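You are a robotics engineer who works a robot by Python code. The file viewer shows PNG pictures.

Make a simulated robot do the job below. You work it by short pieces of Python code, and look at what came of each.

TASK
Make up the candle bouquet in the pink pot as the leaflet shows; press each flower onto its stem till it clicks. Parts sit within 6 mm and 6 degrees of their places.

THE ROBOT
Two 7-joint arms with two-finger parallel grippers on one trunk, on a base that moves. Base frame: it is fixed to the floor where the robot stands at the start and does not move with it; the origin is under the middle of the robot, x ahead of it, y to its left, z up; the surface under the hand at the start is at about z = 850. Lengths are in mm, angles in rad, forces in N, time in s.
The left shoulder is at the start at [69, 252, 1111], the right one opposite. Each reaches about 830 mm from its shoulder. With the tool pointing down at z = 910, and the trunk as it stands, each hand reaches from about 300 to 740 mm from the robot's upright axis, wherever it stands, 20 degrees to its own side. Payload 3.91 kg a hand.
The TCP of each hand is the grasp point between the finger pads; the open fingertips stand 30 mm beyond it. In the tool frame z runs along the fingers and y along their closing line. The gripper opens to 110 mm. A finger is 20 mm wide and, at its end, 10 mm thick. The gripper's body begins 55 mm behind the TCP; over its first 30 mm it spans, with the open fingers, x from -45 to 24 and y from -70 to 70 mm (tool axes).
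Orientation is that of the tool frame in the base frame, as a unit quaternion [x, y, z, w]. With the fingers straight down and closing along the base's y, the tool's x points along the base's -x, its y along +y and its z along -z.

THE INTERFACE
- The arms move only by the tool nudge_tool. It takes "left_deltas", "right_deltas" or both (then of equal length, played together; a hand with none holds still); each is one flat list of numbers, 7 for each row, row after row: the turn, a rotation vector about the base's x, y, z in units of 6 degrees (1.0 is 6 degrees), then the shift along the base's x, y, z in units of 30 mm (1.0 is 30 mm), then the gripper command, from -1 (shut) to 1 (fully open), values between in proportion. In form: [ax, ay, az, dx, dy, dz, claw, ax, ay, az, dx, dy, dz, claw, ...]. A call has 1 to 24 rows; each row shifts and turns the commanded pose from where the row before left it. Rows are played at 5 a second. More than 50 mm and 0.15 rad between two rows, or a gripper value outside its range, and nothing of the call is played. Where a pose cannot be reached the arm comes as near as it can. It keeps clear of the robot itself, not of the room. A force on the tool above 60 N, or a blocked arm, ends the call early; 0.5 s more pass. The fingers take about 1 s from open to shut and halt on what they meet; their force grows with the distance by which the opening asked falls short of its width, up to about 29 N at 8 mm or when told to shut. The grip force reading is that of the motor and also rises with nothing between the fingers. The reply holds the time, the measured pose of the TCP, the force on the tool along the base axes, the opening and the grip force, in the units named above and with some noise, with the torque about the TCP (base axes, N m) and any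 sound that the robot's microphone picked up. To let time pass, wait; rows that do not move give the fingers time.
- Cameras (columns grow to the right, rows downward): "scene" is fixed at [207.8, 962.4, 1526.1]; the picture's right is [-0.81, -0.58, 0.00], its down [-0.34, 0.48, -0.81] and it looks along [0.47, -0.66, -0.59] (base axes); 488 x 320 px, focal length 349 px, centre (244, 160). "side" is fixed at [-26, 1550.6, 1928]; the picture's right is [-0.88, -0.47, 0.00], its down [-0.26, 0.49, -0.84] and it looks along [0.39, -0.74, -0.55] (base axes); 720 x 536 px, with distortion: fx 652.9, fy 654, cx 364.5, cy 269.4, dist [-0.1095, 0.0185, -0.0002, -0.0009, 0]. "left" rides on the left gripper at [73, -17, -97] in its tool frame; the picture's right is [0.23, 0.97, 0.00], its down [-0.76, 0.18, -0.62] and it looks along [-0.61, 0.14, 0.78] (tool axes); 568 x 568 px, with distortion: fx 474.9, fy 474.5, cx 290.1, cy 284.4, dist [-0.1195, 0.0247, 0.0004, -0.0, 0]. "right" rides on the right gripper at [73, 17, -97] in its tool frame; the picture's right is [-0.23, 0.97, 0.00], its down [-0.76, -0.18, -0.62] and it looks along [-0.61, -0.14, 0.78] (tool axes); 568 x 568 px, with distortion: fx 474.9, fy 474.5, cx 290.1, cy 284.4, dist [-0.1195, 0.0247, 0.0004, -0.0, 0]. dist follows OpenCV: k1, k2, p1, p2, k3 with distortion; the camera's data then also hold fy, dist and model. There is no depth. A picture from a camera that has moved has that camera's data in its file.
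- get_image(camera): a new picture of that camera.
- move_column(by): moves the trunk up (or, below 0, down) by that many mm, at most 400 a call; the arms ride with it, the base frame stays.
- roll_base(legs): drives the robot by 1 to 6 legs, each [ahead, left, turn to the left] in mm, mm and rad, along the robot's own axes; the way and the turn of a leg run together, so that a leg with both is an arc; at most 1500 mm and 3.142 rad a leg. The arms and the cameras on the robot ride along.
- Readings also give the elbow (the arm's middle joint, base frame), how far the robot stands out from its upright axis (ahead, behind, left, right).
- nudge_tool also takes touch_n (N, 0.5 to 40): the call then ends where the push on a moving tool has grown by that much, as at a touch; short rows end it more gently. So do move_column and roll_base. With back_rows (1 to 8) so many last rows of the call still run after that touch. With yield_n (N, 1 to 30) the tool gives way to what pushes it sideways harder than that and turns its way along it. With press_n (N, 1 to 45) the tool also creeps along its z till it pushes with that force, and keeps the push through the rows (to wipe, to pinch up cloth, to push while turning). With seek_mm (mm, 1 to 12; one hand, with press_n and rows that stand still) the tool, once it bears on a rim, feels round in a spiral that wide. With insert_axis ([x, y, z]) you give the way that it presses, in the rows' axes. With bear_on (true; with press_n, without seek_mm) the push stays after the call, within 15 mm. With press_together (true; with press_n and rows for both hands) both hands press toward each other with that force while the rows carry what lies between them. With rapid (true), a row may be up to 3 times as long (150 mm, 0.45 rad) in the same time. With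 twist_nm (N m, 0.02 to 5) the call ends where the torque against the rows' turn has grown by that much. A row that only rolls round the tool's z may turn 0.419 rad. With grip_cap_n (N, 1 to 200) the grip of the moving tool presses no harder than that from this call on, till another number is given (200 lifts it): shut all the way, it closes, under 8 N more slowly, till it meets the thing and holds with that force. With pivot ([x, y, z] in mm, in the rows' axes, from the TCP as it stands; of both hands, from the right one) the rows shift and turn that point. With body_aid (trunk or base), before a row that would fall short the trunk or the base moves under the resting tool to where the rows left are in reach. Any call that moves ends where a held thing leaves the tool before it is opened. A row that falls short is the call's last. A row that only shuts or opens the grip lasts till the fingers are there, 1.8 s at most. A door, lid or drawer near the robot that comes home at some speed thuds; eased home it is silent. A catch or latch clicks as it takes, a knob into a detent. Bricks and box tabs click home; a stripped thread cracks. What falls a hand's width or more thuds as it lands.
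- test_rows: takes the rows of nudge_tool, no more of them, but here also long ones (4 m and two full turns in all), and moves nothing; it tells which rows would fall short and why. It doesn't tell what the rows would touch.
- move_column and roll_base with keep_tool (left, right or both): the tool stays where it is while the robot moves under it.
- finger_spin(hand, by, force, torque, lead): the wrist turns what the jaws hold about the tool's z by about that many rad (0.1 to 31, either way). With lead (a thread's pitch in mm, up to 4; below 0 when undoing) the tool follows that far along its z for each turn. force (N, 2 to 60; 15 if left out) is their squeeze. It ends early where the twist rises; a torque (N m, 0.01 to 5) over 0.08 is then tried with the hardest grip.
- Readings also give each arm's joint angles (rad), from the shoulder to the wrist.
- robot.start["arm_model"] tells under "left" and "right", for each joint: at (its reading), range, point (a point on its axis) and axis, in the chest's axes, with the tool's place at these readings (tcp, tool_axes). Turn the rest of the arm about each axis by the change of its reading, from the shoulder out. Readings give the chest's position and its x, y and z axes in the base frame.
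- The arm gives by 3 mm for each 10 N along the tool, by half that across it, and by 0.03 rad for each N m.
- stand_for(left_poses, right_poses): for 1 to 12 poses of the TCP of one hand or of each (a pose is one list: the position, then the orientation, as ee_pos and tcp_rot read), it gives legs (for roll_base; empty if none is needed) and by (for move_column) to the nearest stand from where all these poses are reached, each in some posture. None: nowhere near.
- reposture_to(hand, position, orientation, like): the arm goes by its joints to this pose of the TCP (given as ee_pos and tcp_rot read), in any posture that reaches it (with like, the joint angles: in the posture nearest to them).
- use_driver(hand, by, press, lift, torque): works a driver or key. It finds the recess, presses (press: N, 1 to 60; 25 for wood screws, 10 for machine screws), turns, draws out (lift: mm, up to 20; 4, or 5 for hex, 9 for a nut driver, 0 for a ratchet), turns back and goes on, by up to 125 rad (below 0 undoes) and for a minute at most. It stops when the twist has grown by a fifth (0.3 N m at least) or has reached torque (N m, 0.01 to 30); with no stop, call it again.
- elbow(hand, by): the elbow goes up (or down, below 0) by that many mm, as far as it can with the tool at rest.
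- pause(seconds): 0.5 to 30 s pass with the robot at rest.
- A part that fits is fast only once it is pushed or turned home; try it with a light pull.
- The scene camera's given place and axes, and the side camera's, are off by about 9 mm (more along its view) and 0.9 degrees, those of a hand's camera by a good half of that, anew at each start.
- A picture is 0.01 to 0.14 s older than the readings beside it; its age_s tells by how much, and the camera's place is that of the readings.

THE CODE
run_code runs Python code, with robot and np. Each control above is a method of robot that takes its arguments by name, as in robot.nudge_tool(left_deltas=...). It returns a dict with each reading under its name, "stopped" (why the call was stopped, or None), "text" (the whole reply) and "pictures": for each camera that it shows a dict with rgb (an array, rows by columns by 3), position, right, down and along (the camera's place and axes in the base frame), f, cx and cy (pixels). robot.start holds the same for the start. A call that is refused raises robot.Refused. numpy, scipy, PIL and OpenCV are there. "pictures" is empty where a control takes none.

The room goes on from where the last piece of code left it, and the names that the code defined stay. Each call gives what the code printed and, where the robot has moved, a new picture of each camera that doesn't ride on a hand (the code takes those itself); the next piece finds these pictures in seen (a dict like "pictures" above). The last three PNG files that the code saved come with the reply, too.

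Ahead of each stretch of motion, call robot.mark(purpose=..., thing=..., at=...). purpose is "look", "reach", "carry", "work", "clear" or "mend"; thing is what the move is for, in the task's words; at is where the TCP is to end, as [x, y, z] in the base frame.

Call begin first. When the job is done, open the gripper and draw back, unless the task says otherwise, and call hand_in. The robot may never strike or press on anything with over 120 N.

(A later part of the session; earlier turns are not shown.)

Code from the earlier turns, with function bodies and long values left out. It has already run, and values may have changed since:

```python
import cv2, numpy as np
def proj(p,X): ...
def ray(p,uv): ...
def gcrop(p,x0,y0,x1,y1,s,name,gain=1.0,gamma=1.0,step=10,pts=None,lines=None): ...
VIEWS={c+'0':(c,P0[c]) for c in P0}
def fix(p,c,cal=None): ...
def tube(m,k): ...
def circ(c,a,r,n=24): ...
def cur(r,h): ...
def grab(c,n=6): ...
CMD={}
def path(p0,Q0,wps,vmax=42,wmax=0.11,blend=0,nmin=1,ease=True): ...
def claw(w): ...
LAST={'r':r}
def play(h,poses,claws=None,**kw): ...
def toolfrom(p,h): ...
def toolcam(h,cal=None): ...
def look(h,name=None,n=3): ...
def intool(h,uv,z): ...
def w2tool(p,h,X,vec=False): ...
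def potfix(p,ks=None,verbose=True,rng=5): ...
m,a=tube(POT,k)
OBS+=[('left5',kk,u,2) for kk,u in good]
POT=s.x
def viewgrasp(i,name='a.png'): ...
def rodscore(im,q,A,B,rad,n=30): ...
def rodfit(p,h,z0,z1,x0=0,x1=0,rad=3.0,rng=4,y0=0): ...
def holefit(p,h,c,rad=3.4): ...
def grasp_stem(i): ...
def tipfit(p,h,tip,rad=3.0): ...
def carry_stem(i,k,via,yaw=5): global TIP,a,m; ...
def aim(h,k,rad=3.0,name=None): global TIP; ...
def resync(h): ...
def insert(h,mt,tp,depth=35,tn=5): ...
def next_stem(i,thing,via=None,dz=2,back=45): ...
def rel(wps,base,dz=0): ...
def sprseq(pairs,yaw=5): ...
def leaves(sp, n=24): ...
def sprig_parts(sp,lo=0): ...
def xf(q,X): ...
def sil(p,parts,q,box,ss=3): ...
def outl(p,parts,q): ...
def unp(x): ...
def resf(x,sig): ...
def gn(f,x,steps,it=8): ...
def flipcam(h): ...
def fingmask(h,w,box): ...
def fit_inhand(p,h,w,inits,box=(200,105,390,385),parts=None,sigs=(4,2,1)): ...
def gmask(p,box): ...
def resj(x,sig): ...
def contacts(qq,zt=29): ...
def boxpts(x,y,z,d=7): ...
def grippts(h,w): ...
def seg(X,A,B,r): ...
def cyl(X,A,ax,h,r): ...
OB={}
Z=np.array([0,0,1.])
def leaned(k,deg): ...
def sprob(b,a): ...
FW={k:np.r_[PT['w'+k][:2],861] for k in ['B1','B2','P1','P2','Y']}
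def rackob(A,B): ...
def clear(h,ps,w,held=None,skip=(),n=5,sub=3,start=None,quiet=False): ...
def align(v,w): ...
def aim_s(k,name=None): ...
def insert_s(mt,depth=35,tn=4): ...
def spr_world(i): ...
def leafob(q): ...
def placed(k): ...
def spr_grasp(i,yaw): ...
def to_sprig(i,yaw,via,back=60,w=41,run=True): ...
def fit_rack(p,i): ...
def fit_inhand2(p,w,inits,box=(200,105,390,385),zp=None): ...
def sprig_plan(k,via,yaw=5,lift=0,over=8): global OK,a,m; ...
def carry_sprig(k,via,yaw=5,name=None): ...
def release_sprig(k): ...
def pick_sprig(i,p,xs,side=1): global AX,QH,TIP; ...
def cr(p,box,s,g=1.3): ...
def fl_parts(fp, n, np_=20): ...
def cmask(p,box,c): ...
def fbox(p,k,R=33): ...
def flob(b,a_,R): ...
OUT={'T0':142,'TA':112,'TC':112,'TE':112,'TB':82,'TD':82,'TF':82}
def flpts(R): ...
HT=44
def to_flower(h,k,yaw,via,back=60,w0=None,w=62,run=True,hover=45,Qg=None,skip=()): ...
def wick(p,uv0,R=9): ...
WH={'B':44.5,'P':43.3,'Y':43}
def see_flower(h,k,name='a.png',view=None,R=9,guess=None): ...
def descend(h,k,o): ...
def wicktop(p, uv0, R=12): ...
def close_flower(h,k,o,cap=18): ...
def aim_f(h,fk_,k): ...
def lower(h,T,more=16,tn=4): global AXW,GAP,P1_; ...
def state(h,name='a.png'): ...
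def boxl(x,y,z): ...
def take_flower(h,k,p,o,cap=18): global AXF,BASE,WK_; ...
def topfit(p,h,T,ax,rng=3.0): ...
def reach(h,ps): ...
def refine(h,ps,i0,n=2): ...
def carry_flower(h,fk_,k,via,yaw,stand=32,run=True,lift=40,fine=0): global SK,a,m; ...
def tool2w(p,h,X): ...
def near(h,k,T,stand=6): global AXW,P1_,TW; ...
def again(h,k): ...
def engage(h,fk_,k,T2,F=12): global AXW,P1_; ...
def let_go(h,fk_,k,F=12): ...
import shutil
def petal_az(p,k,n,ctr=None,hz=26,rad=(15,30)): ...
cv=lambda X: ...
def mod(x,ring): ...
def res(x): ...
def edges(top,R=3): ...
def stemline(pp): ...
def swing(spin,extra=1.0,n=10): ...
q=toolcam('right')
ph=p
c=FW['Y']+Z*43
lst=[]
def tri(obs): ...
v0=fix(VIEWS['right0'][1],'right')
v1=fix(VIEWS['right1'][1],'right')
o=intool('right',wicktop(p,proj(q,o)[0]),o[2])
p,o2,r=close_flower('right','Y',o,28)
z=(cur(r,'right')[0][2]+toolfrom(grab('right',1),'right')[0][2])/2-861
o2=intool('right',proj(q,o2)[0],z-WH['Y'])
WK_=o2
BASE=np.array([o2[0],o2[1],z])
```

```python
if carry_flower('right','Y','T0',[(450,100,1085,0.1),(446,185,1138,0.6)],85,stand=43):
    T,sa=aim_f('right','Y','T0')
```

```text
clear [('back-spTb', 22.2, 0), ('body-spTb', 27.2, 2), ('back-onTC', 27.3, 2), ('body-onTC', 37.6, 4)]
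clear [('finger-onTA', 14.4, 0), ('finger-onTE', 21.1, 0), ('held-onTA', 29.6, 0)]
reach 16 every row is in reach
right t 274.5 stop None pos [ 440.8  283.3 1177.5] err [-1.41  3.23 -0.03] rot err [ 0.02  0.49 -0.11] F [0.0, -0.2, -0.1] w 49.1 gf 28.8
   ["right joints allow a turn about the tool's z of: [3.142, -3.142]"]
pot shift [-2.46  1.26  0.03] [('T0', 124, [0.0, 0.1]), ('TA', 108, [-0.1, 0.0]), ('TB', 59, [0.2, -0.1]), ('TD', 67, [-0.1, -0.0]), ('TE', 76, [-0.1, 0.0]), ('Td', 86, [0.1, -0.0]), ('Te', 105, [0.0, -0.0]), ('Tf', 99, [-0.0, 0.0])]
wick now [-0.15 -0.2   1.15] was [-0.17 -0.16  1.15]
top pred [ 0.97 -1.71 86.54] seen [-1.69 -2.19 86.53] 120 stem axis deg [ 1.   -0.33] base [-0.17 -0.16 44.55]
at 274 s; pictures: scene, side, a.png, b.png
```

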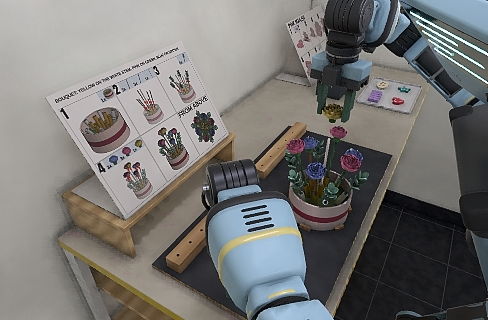

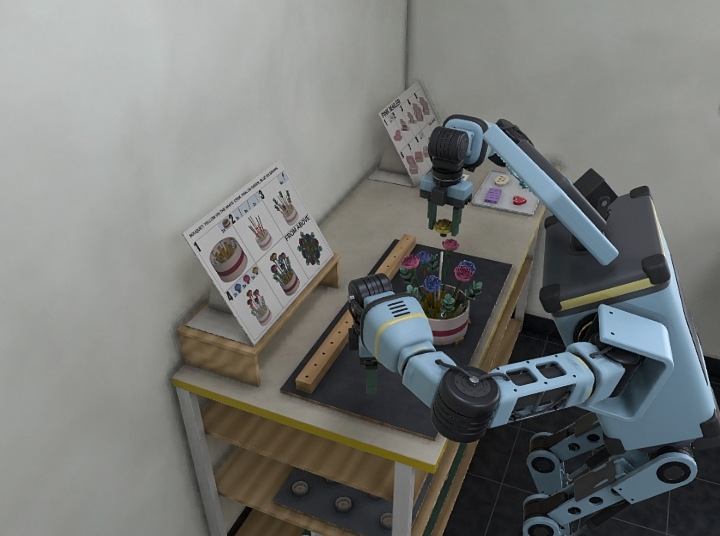

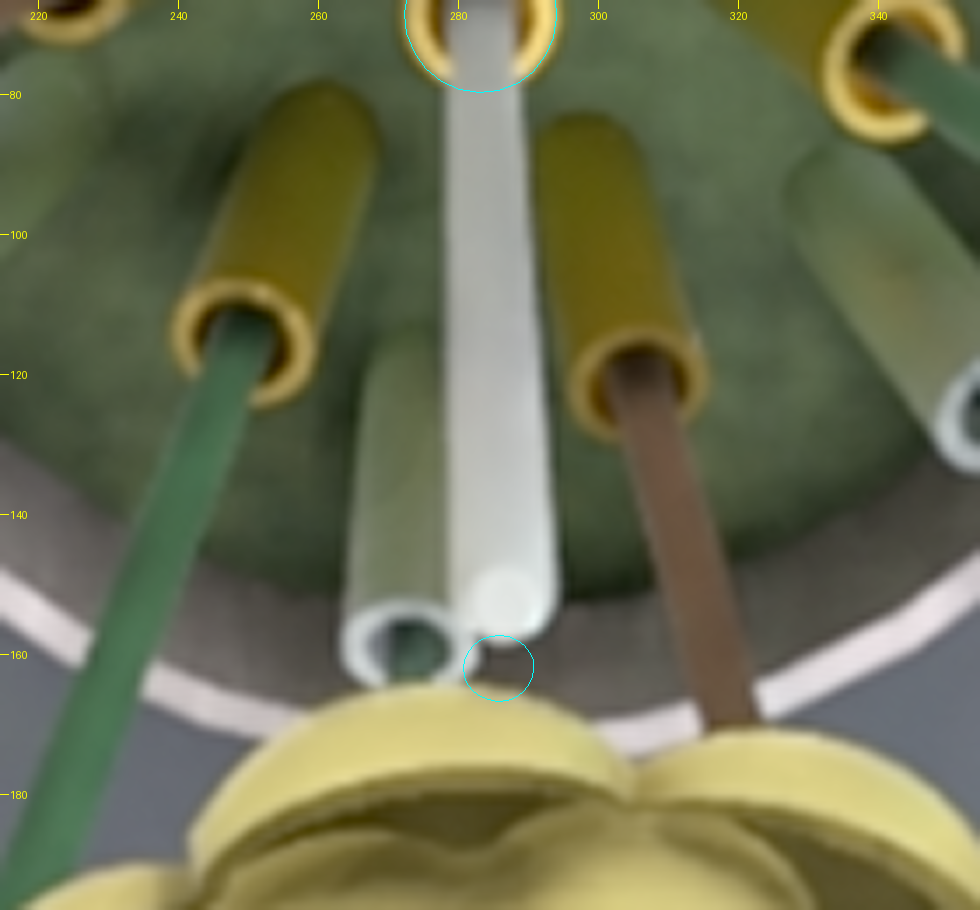

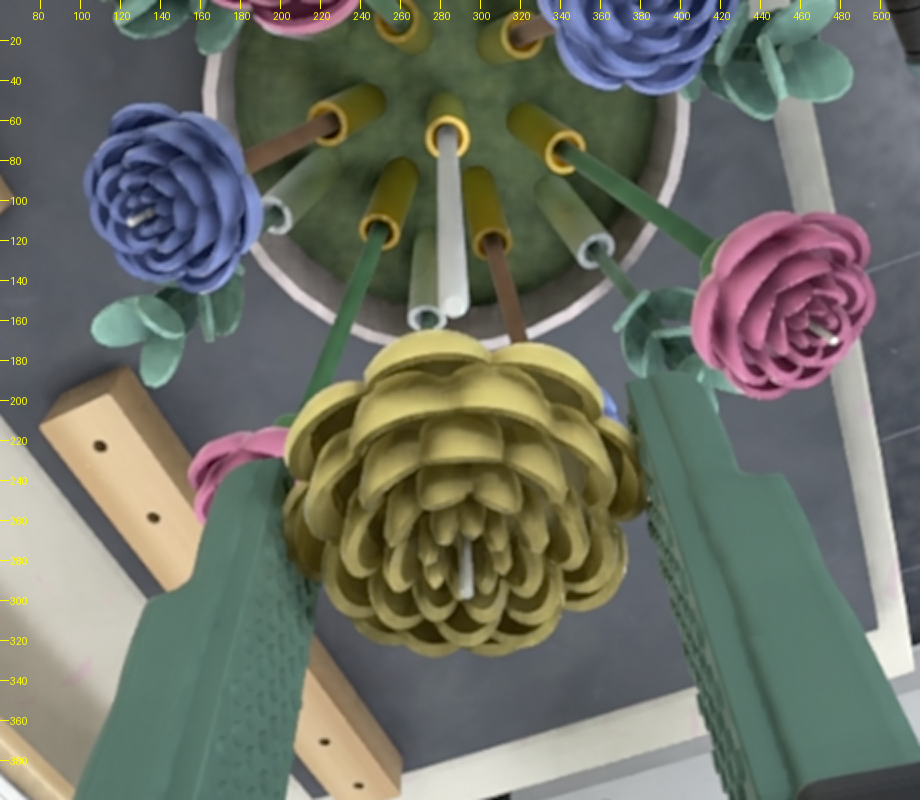

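```python
T=intool('right',(286.6,153.3),86.54); print(T)
resync('right'); T2=near('right','T0',T)
if np.linalg.norm((T2-BASE)[:2])<3.5:
    shutil.copy('a.png','b.png'); snap=engage('right','Y','T0',T2)
```

```text
[ 1.83 -1.02 86.54]
top in pot frame [ 441.62  279.43 1089.99] nominal [ 442.39  280.23 1089.97]
lat [ 2.01 -0.86  0.  ] gap 41.98568517557912
right t 275.5 stop None pos [ 442.2  279.2 1140.6] err [ 1.57 -1.71 -0.44] rot err [ 0.02  0.49 -0.11] F [-0.5, 1.5, -1.0] w 49.1 gf 29.4
   ["right joints allow a turn about the tool's z of: [3.142, -3.142]"]
pot shift [-0.37  0.4  -0.9 ] [('T0', 117, [0.0, 0.1]), ('TA', 103, [-0.1, 0.1]), ('TB', 64, [0.0, -0.0]), ('TD', 62, [0.0, -0.0]), ('TE', 83, [-0.1, -0.1]), ('Td', 98, [0.0, -0.1]), ('Tf', 91, [0.1, 0.1])]
now top [ 0.27  1.29 50.56] lat [0.44 1.45 0.  ] gap 6.006911271020115 stem axis [-0.52 -0.77]
right t 276.6 stop None pos [ 440.8  278.8 1132.6] err [ 0.12 -0.49  0.97] rot err [-0.09 -0.24  0.13] F [0.6, -0.5, 0.4] w 49.1 gf 28.8
   ["right joints allow a turn about the tool's z of: [3.142, -3.142]"]
right t 278.4 stop None pos [ 440.1  280.2 1130.3] err [-0.58  0.91 -1.33] rot err [ 0.22 -0.42  0.13] F [-0.2, 0.3, 11.6] w 49.1 gf 28.8
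   ["right joints allow a turn about the tool's z of: [3.142, -3.142]"]
engaged 4.479871588629294 wick [-0.08 -0.19  1.15] was [-0.17 -0.16  1.15] [292.85 295.48] M [0.04, -0.01, -0.04]
mouth [ -0.92  -1.2  180.99] socket depth 5.559398026733049 snap False
at 278 s; pictures: scene, side, b.png, a.png
```

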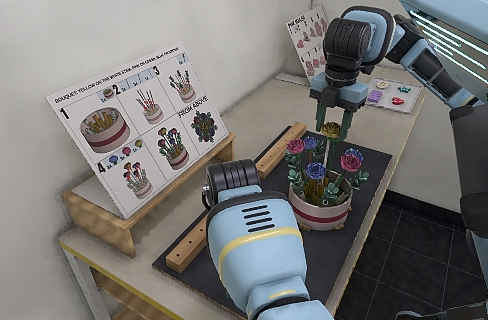

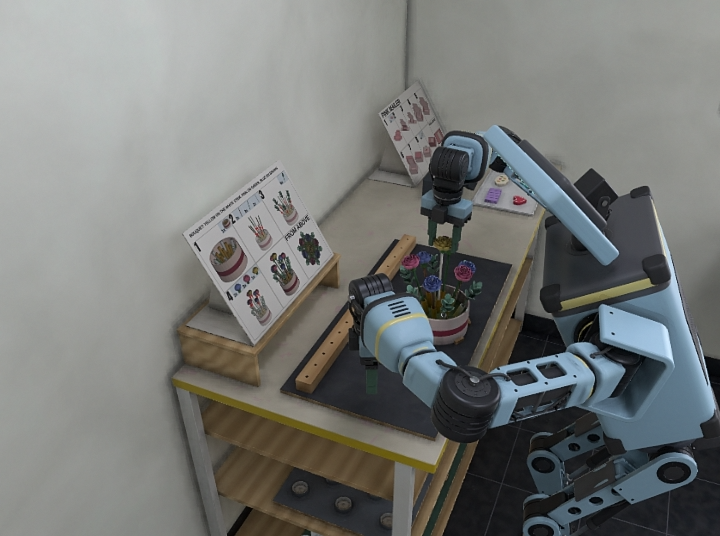

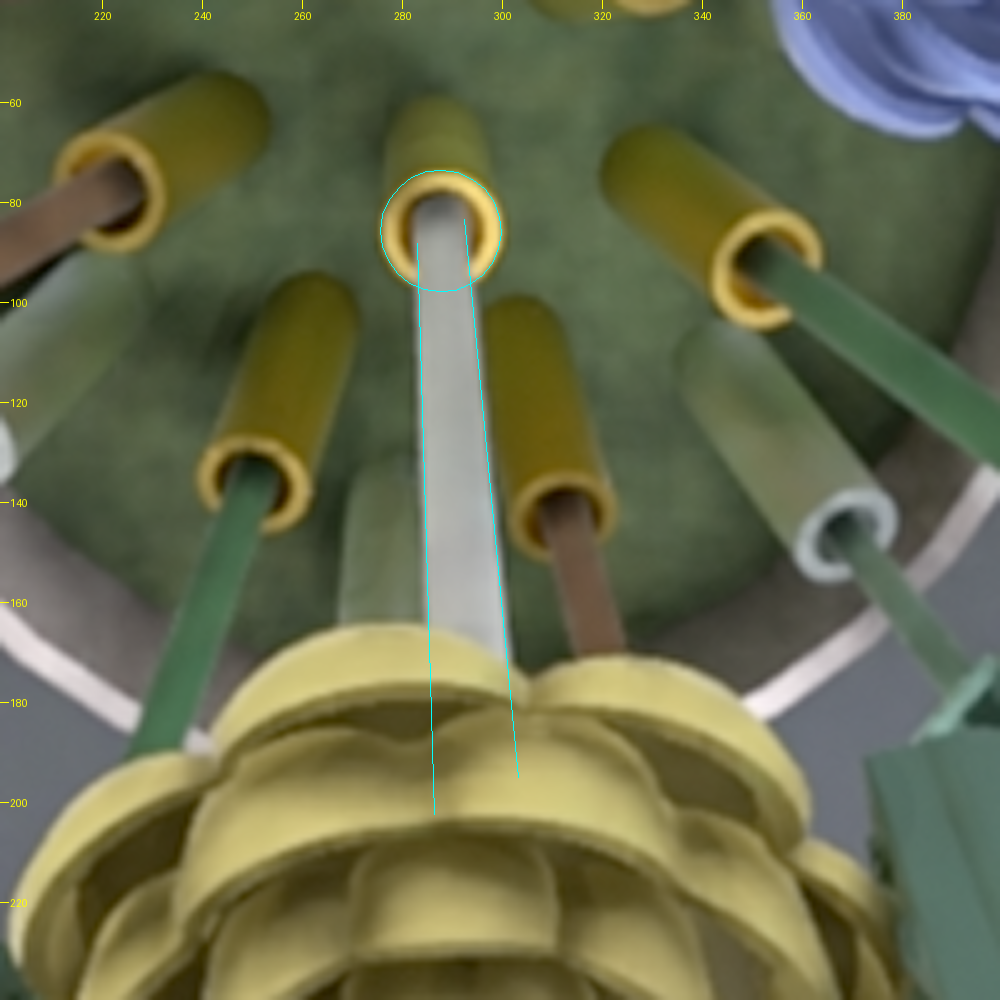

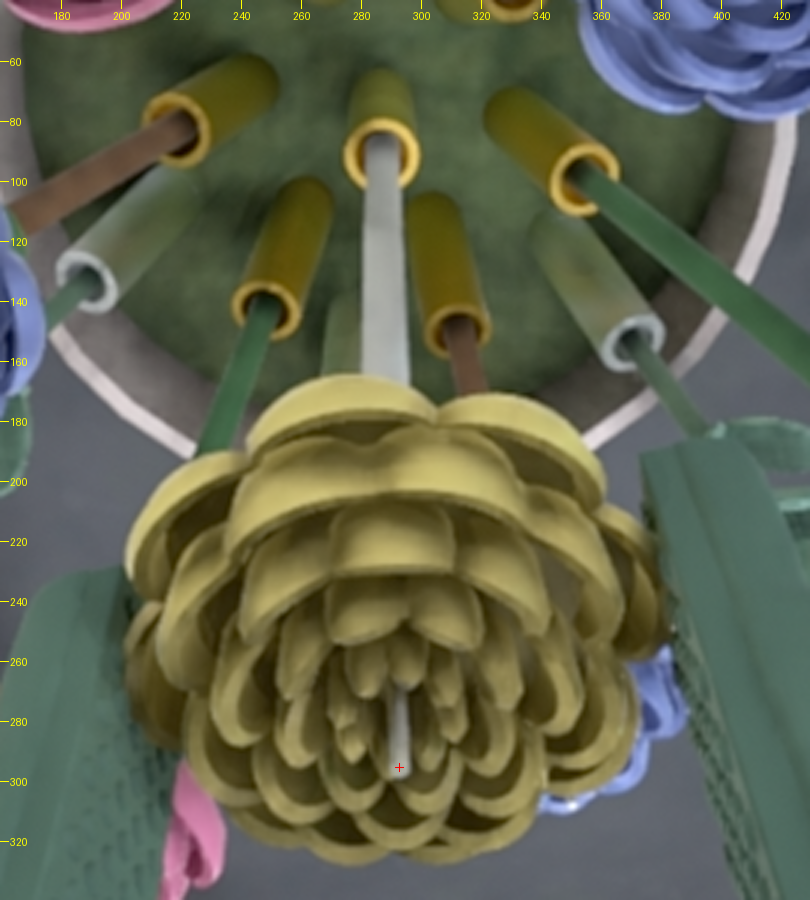

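```python
print([l for l in LAST['r']['text'].split('\n') if l.startswith('right')])
h='right'; q=toolcam(h)
def whiteline(pp,vmax=160):
    im=pp['fl']; rows=[]
    d,_=potfix(pp,verbose=False); M=w2tool(pp,h,m+d); u0,v0=proj(q,M)[0]
    for v in range(int(v0)+15,vmax,3):
        s_=im[v-1:v+2,270:310,2].mean(0); u=np.arange(270,310); uu=np.arange(270,309,.02); f=np.interp(uu,u,s_)
        th=(np.percentile(s_,85)+np.percentile(s_,35))/2; i=np.nonzero(f>th)[0]; rows.append((v,uu[i.min()],uu[i.max()]))
    rows=np.array(rows); c=np.polyfit(rows[:,0],(rows[:,1]+rows[:,2])/2,1); wd=np.polyfit(rows[:,0],rows[:,2]-rows[:,1],1)
    zt=M[2]-142; ys=[]
    for tx in (-2,0,2):
        ut,vt=proj(q,[tx,0,zt])[0]; du=proj(q,[tx,1,zt])[0]-[ut,vt]; ys.append(round(float((np.polyval(c,vt)-ut)/(du[0]-c[0]*du[1])),2))
    print('mouth',M,'line at mouth',round(np.polyval(c,v0),2),round(u0,2),'widths',np.polyval(wd,[v0,160]),'top y for x=-2,0,2',ys,'undisturbed top',w2tool(pp,h,TW+d))
    return M
py=look(h,None,20); M=whiteline(py); print('BASE',BASE)
ps_=look('side',None,30); c=proj(ps_,[442,280,1090])[0].astype(int); gcrop(ps_,c[0]-25,c[1]-30,c[0]+25,c[1]+30,16,'a.png',1.7,.7,step=5)
pc=look('scene',None,30); c=proj(pc,[442,280,1090])[0].astype(int); gcrop(pc,c[0]-25,c[1]-30,c[0]+25,c[1]+30,16,'b.png',1.4,.75,step=5)
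gcrop(py,250,65,330,185,8,'c.png',1.3,.75,step=10,lines=[proj(q,[BASE+s_,M+s_]) for s_ in ([-.7,3,0],[.7,-3,0])])
```

```text
['right_ee_pos: [440.1, 280.2, 1130.3]', 'right_tcp_rot: [-0.676, 0.737, -0.001, 0.004]', 'right_wrist_force: [-0.2, 0.3, 11.6]', 'right_mean force: [-0.05, 0.01, 10.08]', 'right_moment: [0.04, -0.01, -0.04]', 'right_grip_width: 49.1', 'right_finger_force: 28.8', 'right_joint angles: [2.538, 0.492, -1.503, 1.772, 2.026, -1.754, 0.08]', 'right_elbow: [406.4, -21.0, 1248.7]', "right joints allow a turn about the tool's z of: [3.142, -3.142]"]
mouth [ -0.92  -1.2  181.  ] line at mouth 286.95 286.87 widths [11.89 15.34] top y for x=-2,0,2 [-1.45, -1.0, -0.54] undisturbed top [-0.54 -1.67 38.98]
BASE [-0.17 -0.16 44.55]
at 278 s; pictures: a.png, b.png, c.png
```

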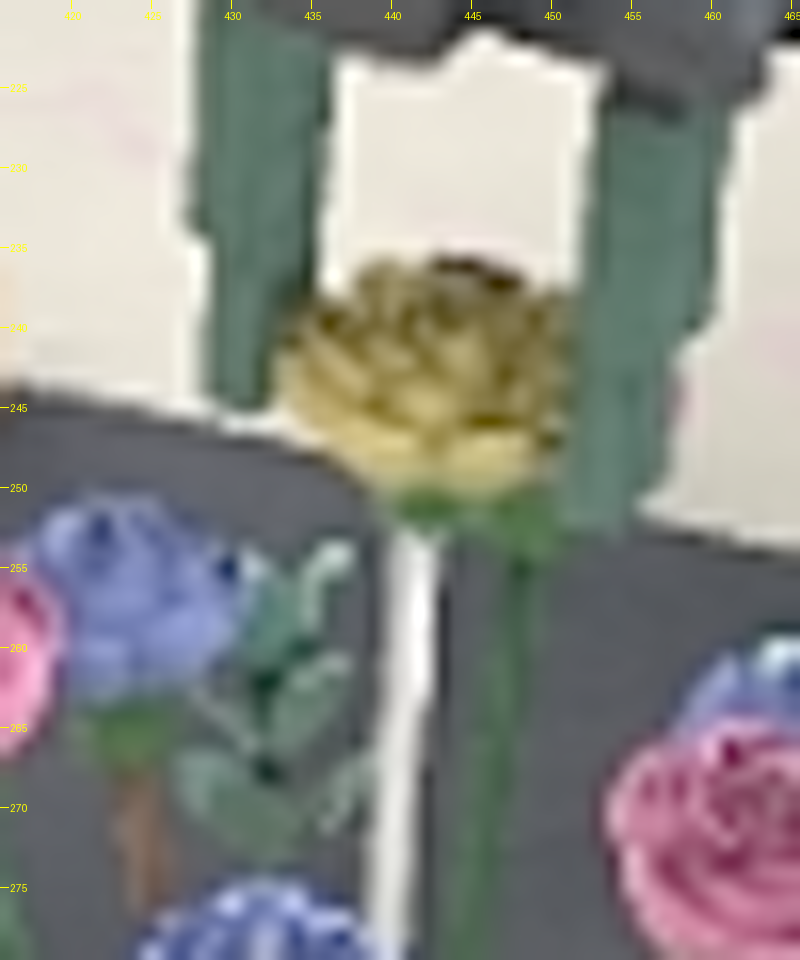

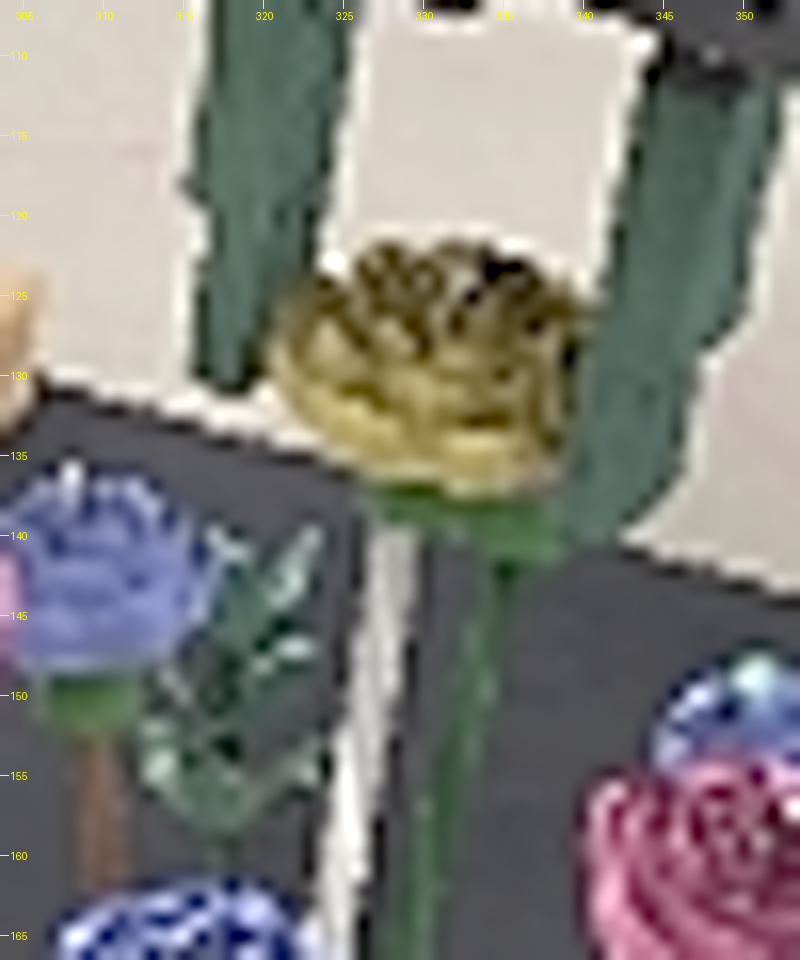

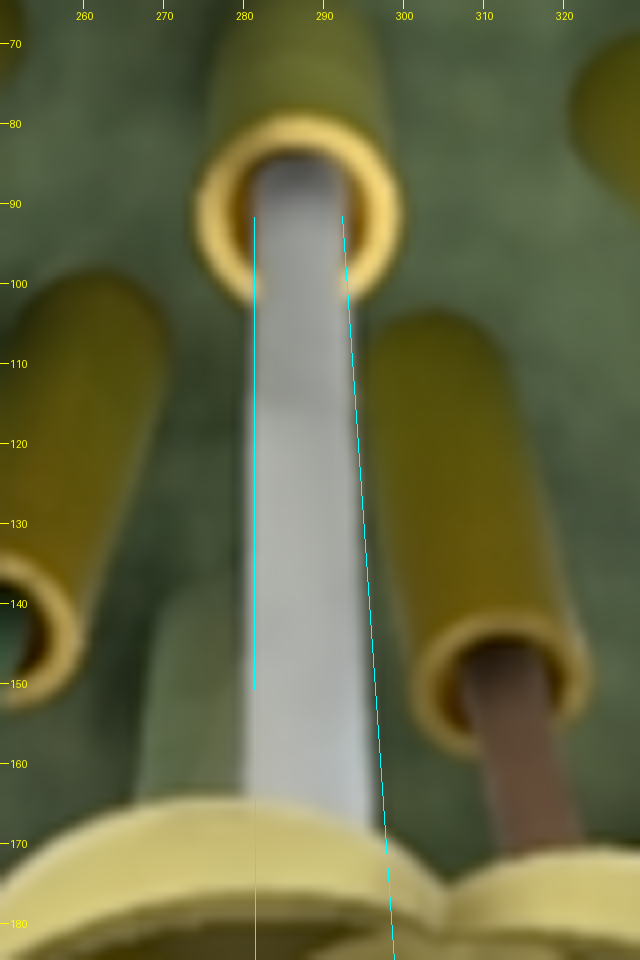

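```python
P,Q=CMD[h]; CMD[h]=(P-Z*5.6,Q); dd=Q.apply([-0.2,-1.0,0])
robot.mark(purpose="mend",thing="yellow flower",at=list(P+Z*2+dd))
r=play(h,[(P,Q),(P+Z*2+dd*.3,Q),(P+Z*2+dd,Q)])
py=look(h,None,16); M=whiteline(py); print('depth',142-(M[2]-BASE[2]),'wick',intool(h,wicktop(py,proj(q,WK_)[0]),WK_[2]))
```

```text
right t 279.1 stop None pos [ 440.6  279.1 1132.1] err [-0.51 -1.21 -0.2 ] rot err [-0.17 -0.15  0.13] F [-0.3, 0.7, 0.3] w 49.1 gf 29.1
   ["right joints allow a turn about the tool's z of: [3.142, -3.142]"]
mouth [ -2.04  -0.31 183.64] line at mouth 288.93 288.86 widths [11.35 15.35] top y for x=-2,0,2 [-0.26, 0.17, 0.59] undisturbed top [-0.89 -0.01 41.63]
depth 2.914344656075059 wick [-0.09 -0.2   1.15]
at 279 s; pictures: scene, side
```

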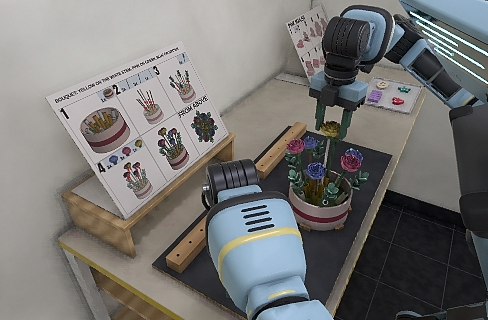

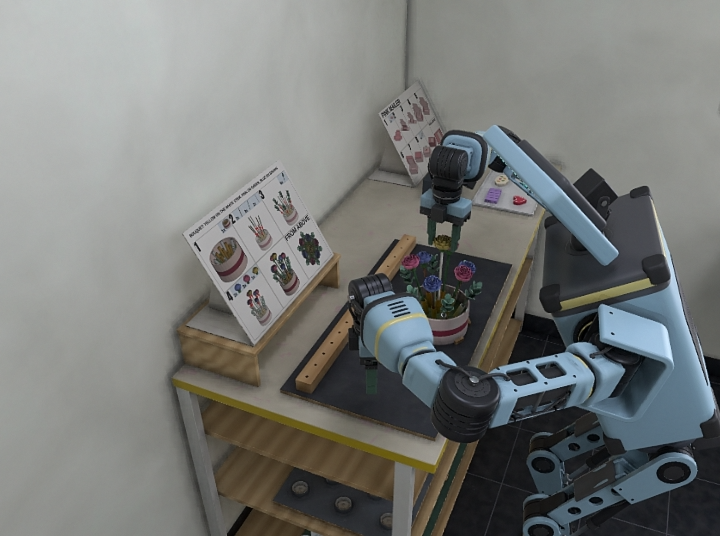

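```python
resync(h); P,Q=CMD[h]; dd=Q.apply([-0.5,0.1,0]); P1_=P+dd+Z*2.9; AXW=-Z
robot.mark(purpose="work",thing="yellow flower",at=list(P1_-Z*13))
r=play(h,[(P+dd-Z*0.5,Q),(P+dd-Z*2,Q)])
r=play(h,[CMD[h]]*8,press_n=12); snap='snap' in r['text']; print([l for l in r['text'].split('\n') if l.startswith('right_m')])
CMD[h]=(CMD[h][0],Q); py=state(h); M=whiteline(py); print('depth',142-(M[2]-BASE[2]),'snap',snap)
```

```text
right t 279.8 stop None pos [ 441.3  279.6 1131.8] err [ 0.81 -0.51  1.95] rot err [-0.01 -0.32  0.13] F [-0.4, -0.4, 1.6] w 49.1 gf 28.6
   ["right joints allow a turn about the tool's z of: [3.142, -3.142]"]
right t 281.5 stop None pos [ 440.5  279.8 1119.1] err [  0.01  -0.31 -10.75] rot err [ 0.23 -0.25 -0.03] F [-0.5, 1.1, 11.7] w 49.1 gf 28.9
   ["right joints allow a turn about the tool's z of: [3.142, -3.142]", 'heard: snap']
['right_mean force: [-0.31, 0.21, 5.79]', 'right_moment: [0.07, 0.15, -0.01]']
engaged 16.392908325678036 wick [-0.08 -0.19  1.15] was [-0.17 -0.16  1.15] [292.85 295.48] M [0.07, 0.15, -0.01]
mouth [ -0.8   -0.88 169.9 ] line at mouth 286.87 287.47 widths [12.35 15.85] top y for x=-2,0,2 [-1.03, -0.6, -0.17] undisturbed top [-0.65 -0.54 27.88]
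depth 16.65575415573079 snap True
at 282 s; pictures: scene, side, a.png
```

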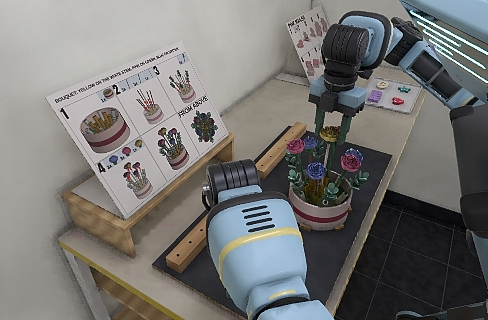

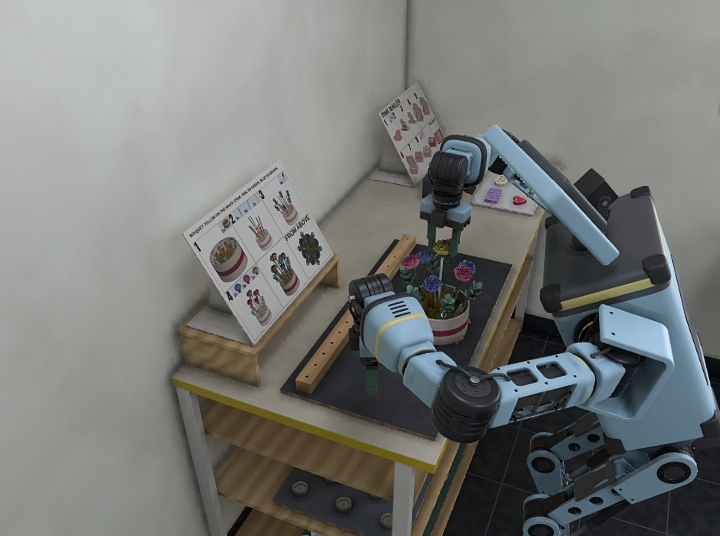

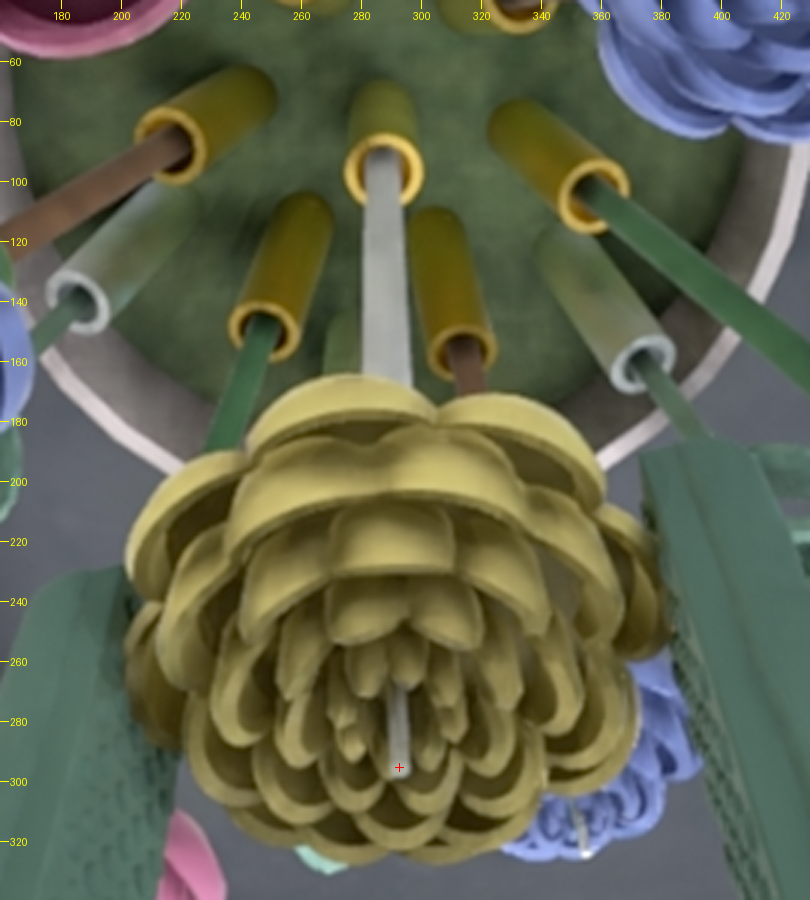

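```python
let_go('right','Y','T0'); resync('right')
OB['onT0']=flob(m+Z*(OUT['T0']-16.5),Z,26)
P,Q=CMD[h]; E=np.array([443,165,1205.])
ps=path(P,Q,[(P+Z*55,Q),(E,Q)],blend=15)
c0=clear(h,ps[:2],70,n=3,skip=['onT0']); c1=clear(h,ps[2:],110,n=3,start=ps[1])
if reach(h,ps) and min(c0,c1)>3:
    robot.mark(purpose="clear",thing="yellow flower",at=list(E))
    r=play(h,ps,[claw(70)]*2+[1]*(len(ps)-2))
    pf=look(h,'final',12); gcrop(pf,0,0,568,480,2,'a.png',1.3,.75,step=20)
```

```text
right t 282.4 stop None pos [ 441.7  278.9 1118.1] err [ 1.2 -0.9 -1. ] rot err [-0.1 -0.4  0.3] F [0.2, -0.6, 0.7] w 59.8 gf 0.1
   ["right joints allow a turn about the tool's z of: [3.142, -3.142]"]
after release wick [0.66 0.83 1.15] was [-0.17 -0.16  1.15]
clear [('finger-onTA', 12.7, 0), ('finger-onTE', 21.8, 0), ('finger-stemT0', 30.8, 0)]
clear [('finger-onT0', 39.8, 0), ('finger-onTA', 52.5, 0), ('finger-onTE', 59.9, 0)]
reach 7 every row is in reach
right t 284.3 stop None pos [ 442.8  166.1 1205.2] err [-0.2  1.1  0.2] rot err [-0.1  -0.4   0.46] F [-0.3, -0.1, 0.8] w 109.9 gf 0.0
   ["right joints allow a turn about the tool's z of: [3.142, -2.967]"]
at 284 s; pictures: scene, side, c.png, a.png
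```

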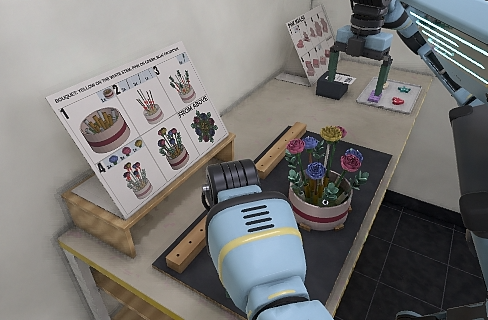

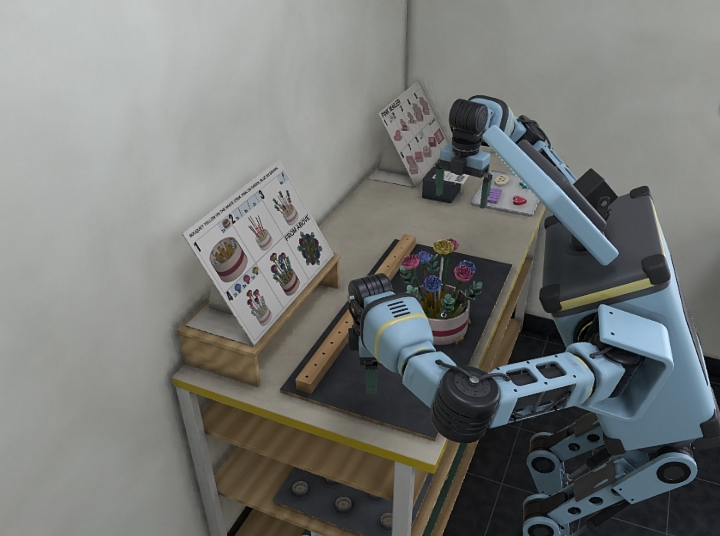

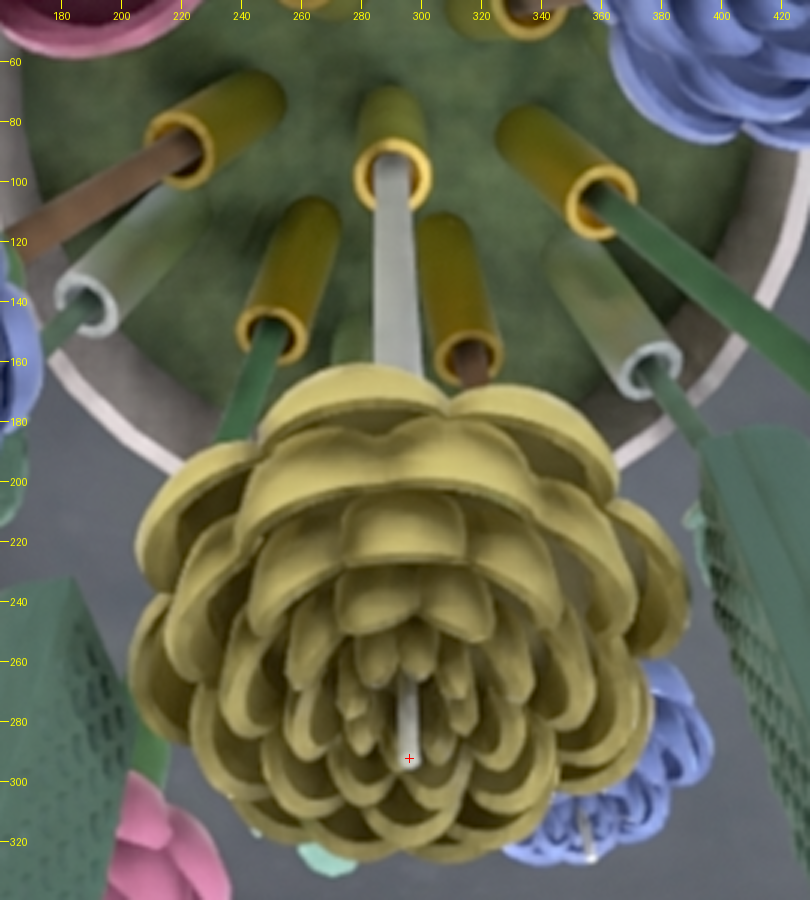

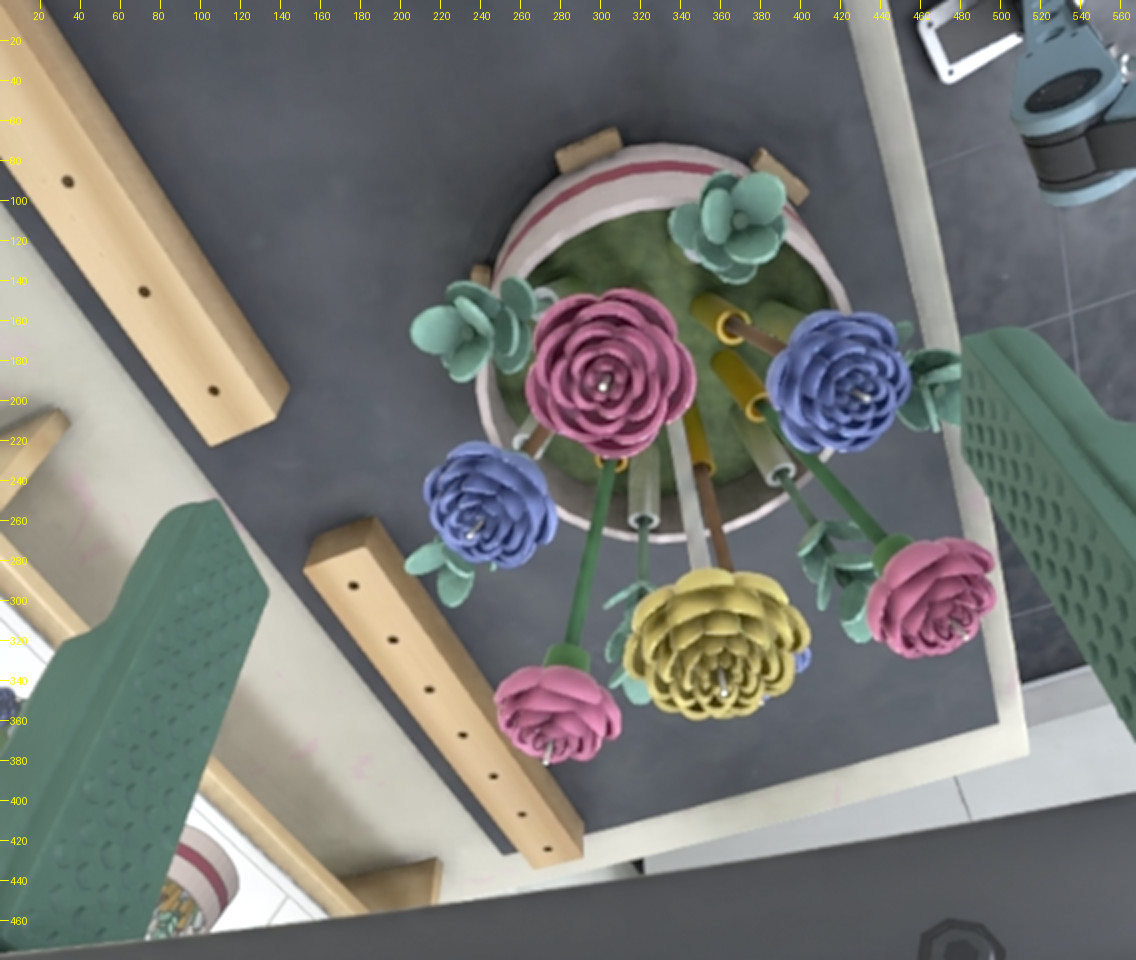

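```python
d,_=potfix(pf)
pts=[];L=[]
for k in ['T0','TA','TC','TE','TB','TD','TF']:
    mm_,aa_=tube(POT,k); s=OUT[k]-(16.5 if k=='T0' else 13)
    W=mm_+d+aa_*(s+(44.5 if k in('TB','TD','TF') else 43.3)); pts.append(proj(pf,W)[0]); L.append(proj(pf,[mm_+d,W])); L.append(proj(pf,circ(mm_+d+aa_*s,aa_,7.5)))
    print(k,pts[-1].round(1),'mm/px',round(float((W-pf['position'])@pf['along']/474.9),2))
gcrop(pf,200,130,360,395,4,'a.png',1.3,.75,step=20,pts=pts,lines=L)
gcrop(pf,300,130,505,395,4,'b.png',1.3,.75,step=20,pts=pts,lines=L)
pc=look('scene',None,24); gcrop(pc,275,110,385,240,8,'c.png',1.4,.75,step=10)
```

```text
pot shift [-0.17  0.57 -0.69] [('TA', 58, [-0.1, -0.0]), ('TB', 90, [0.0, 0.1]), ('TD', 55, [-6.4, -3.4]), ('Td', 62, [-0.1, -0.2]), ('Te', 79, [0.1, 0.0]), ('Tf', 73, [0.1, 0.0])]
T0 [358.9 348.2] mm/px 0.54
TA [472.7 319.3] mm/px 0.6
TC [305.3 203.1] mm/px 0.5
TE [276.7 375.9] mm/px 0.67
TB [426.6 204.3] mm/px 0.56
TD [240.6 268.7] mm/px 0.62
TF [377.6 348.3] mm/px 0.72
at 284 s; pictures: a.png, b.png, c.png
```

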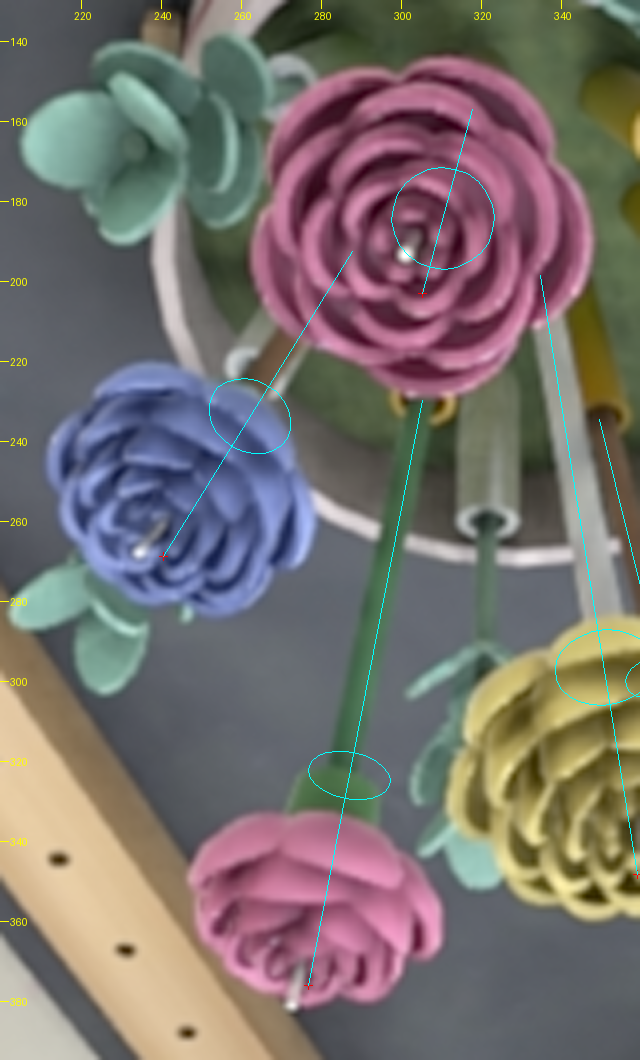

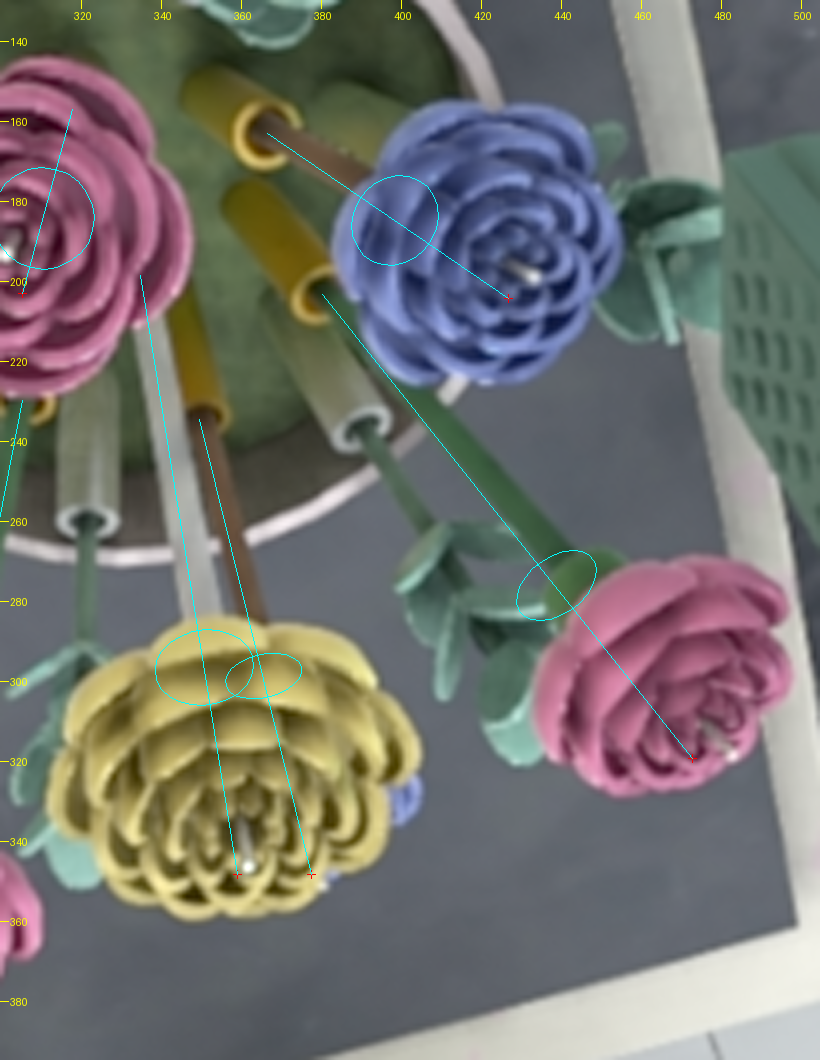

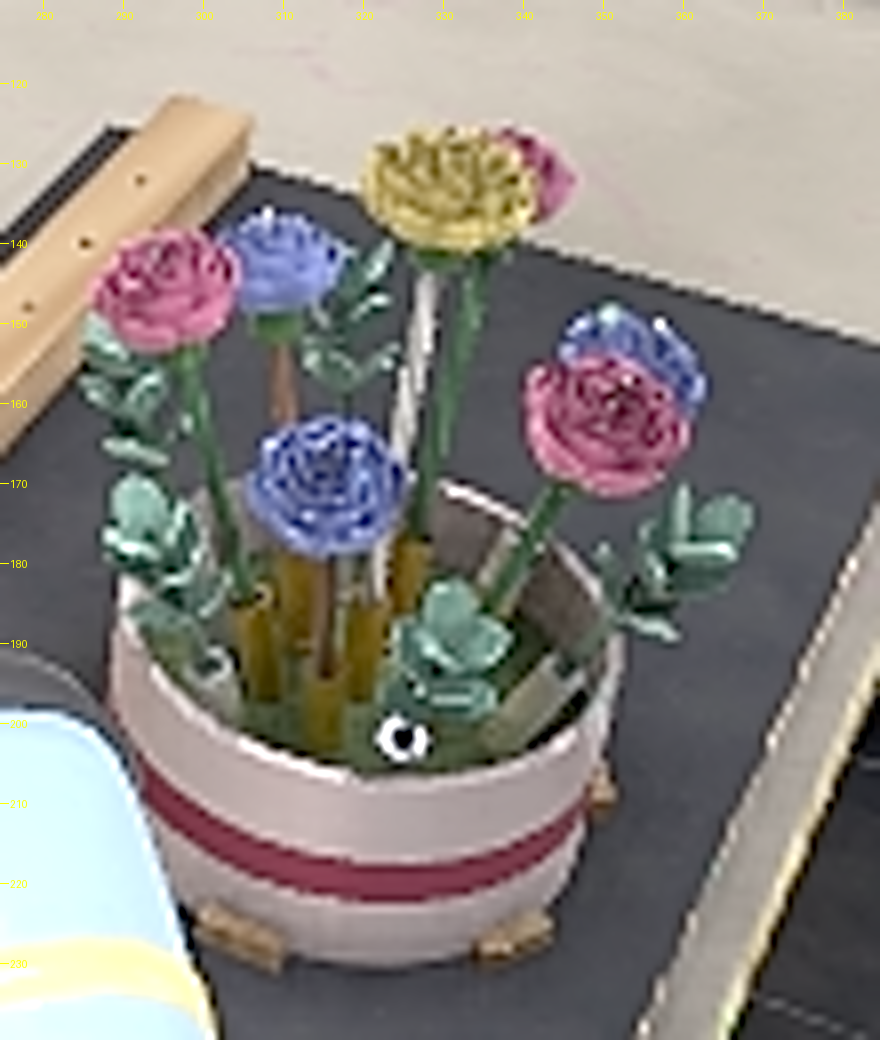

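```python
P,Q=CMD['right']; E=np.array([445,30,1170.]); ps=path(P,Q,[(E,Q)])
c0=clear('right',ps,110,n=3)
if reach('right',ps) and c0>20:
    robot.mark(purpose="clear",thing="candle bouquet",at=list(E)); r=play('right',ps,1)
pc2=look('scene',None,24); print('change in bouquet region',np.abs(pc2['fl'][122:235,283:370]-pc['fl'][122:235,283:370]).mean())
gcrop(pc2,275,110,385,240,8,'a.png',1.4,.75,step=10)
ps_=look('side',None,24); gcrop(ps_,385,225,495,355,8,'b.png',1.6,.7,step=10)
```

```text
clear [('finger-onTC', 105.6, 0), ('finger-onT0', 112.7, 0), ('finger-onTB', 132.5, 0)]
reach 6 every row is in reach
right t 285.8 stop None pos [ 445.3   29.8 1171.5] err [ 0.3 -0.2  1.5] rot err [-0.1 -0.4  0.3] F [0.2, -0.5, 0.1] w 109.9 gf 0.0
   ["right joints allow a turn about the tool's z of: [3.316, -2.618]"]
change in bouquet region 1.9765114
at 286 s; pictures: scene, side, a.png, b.png
```

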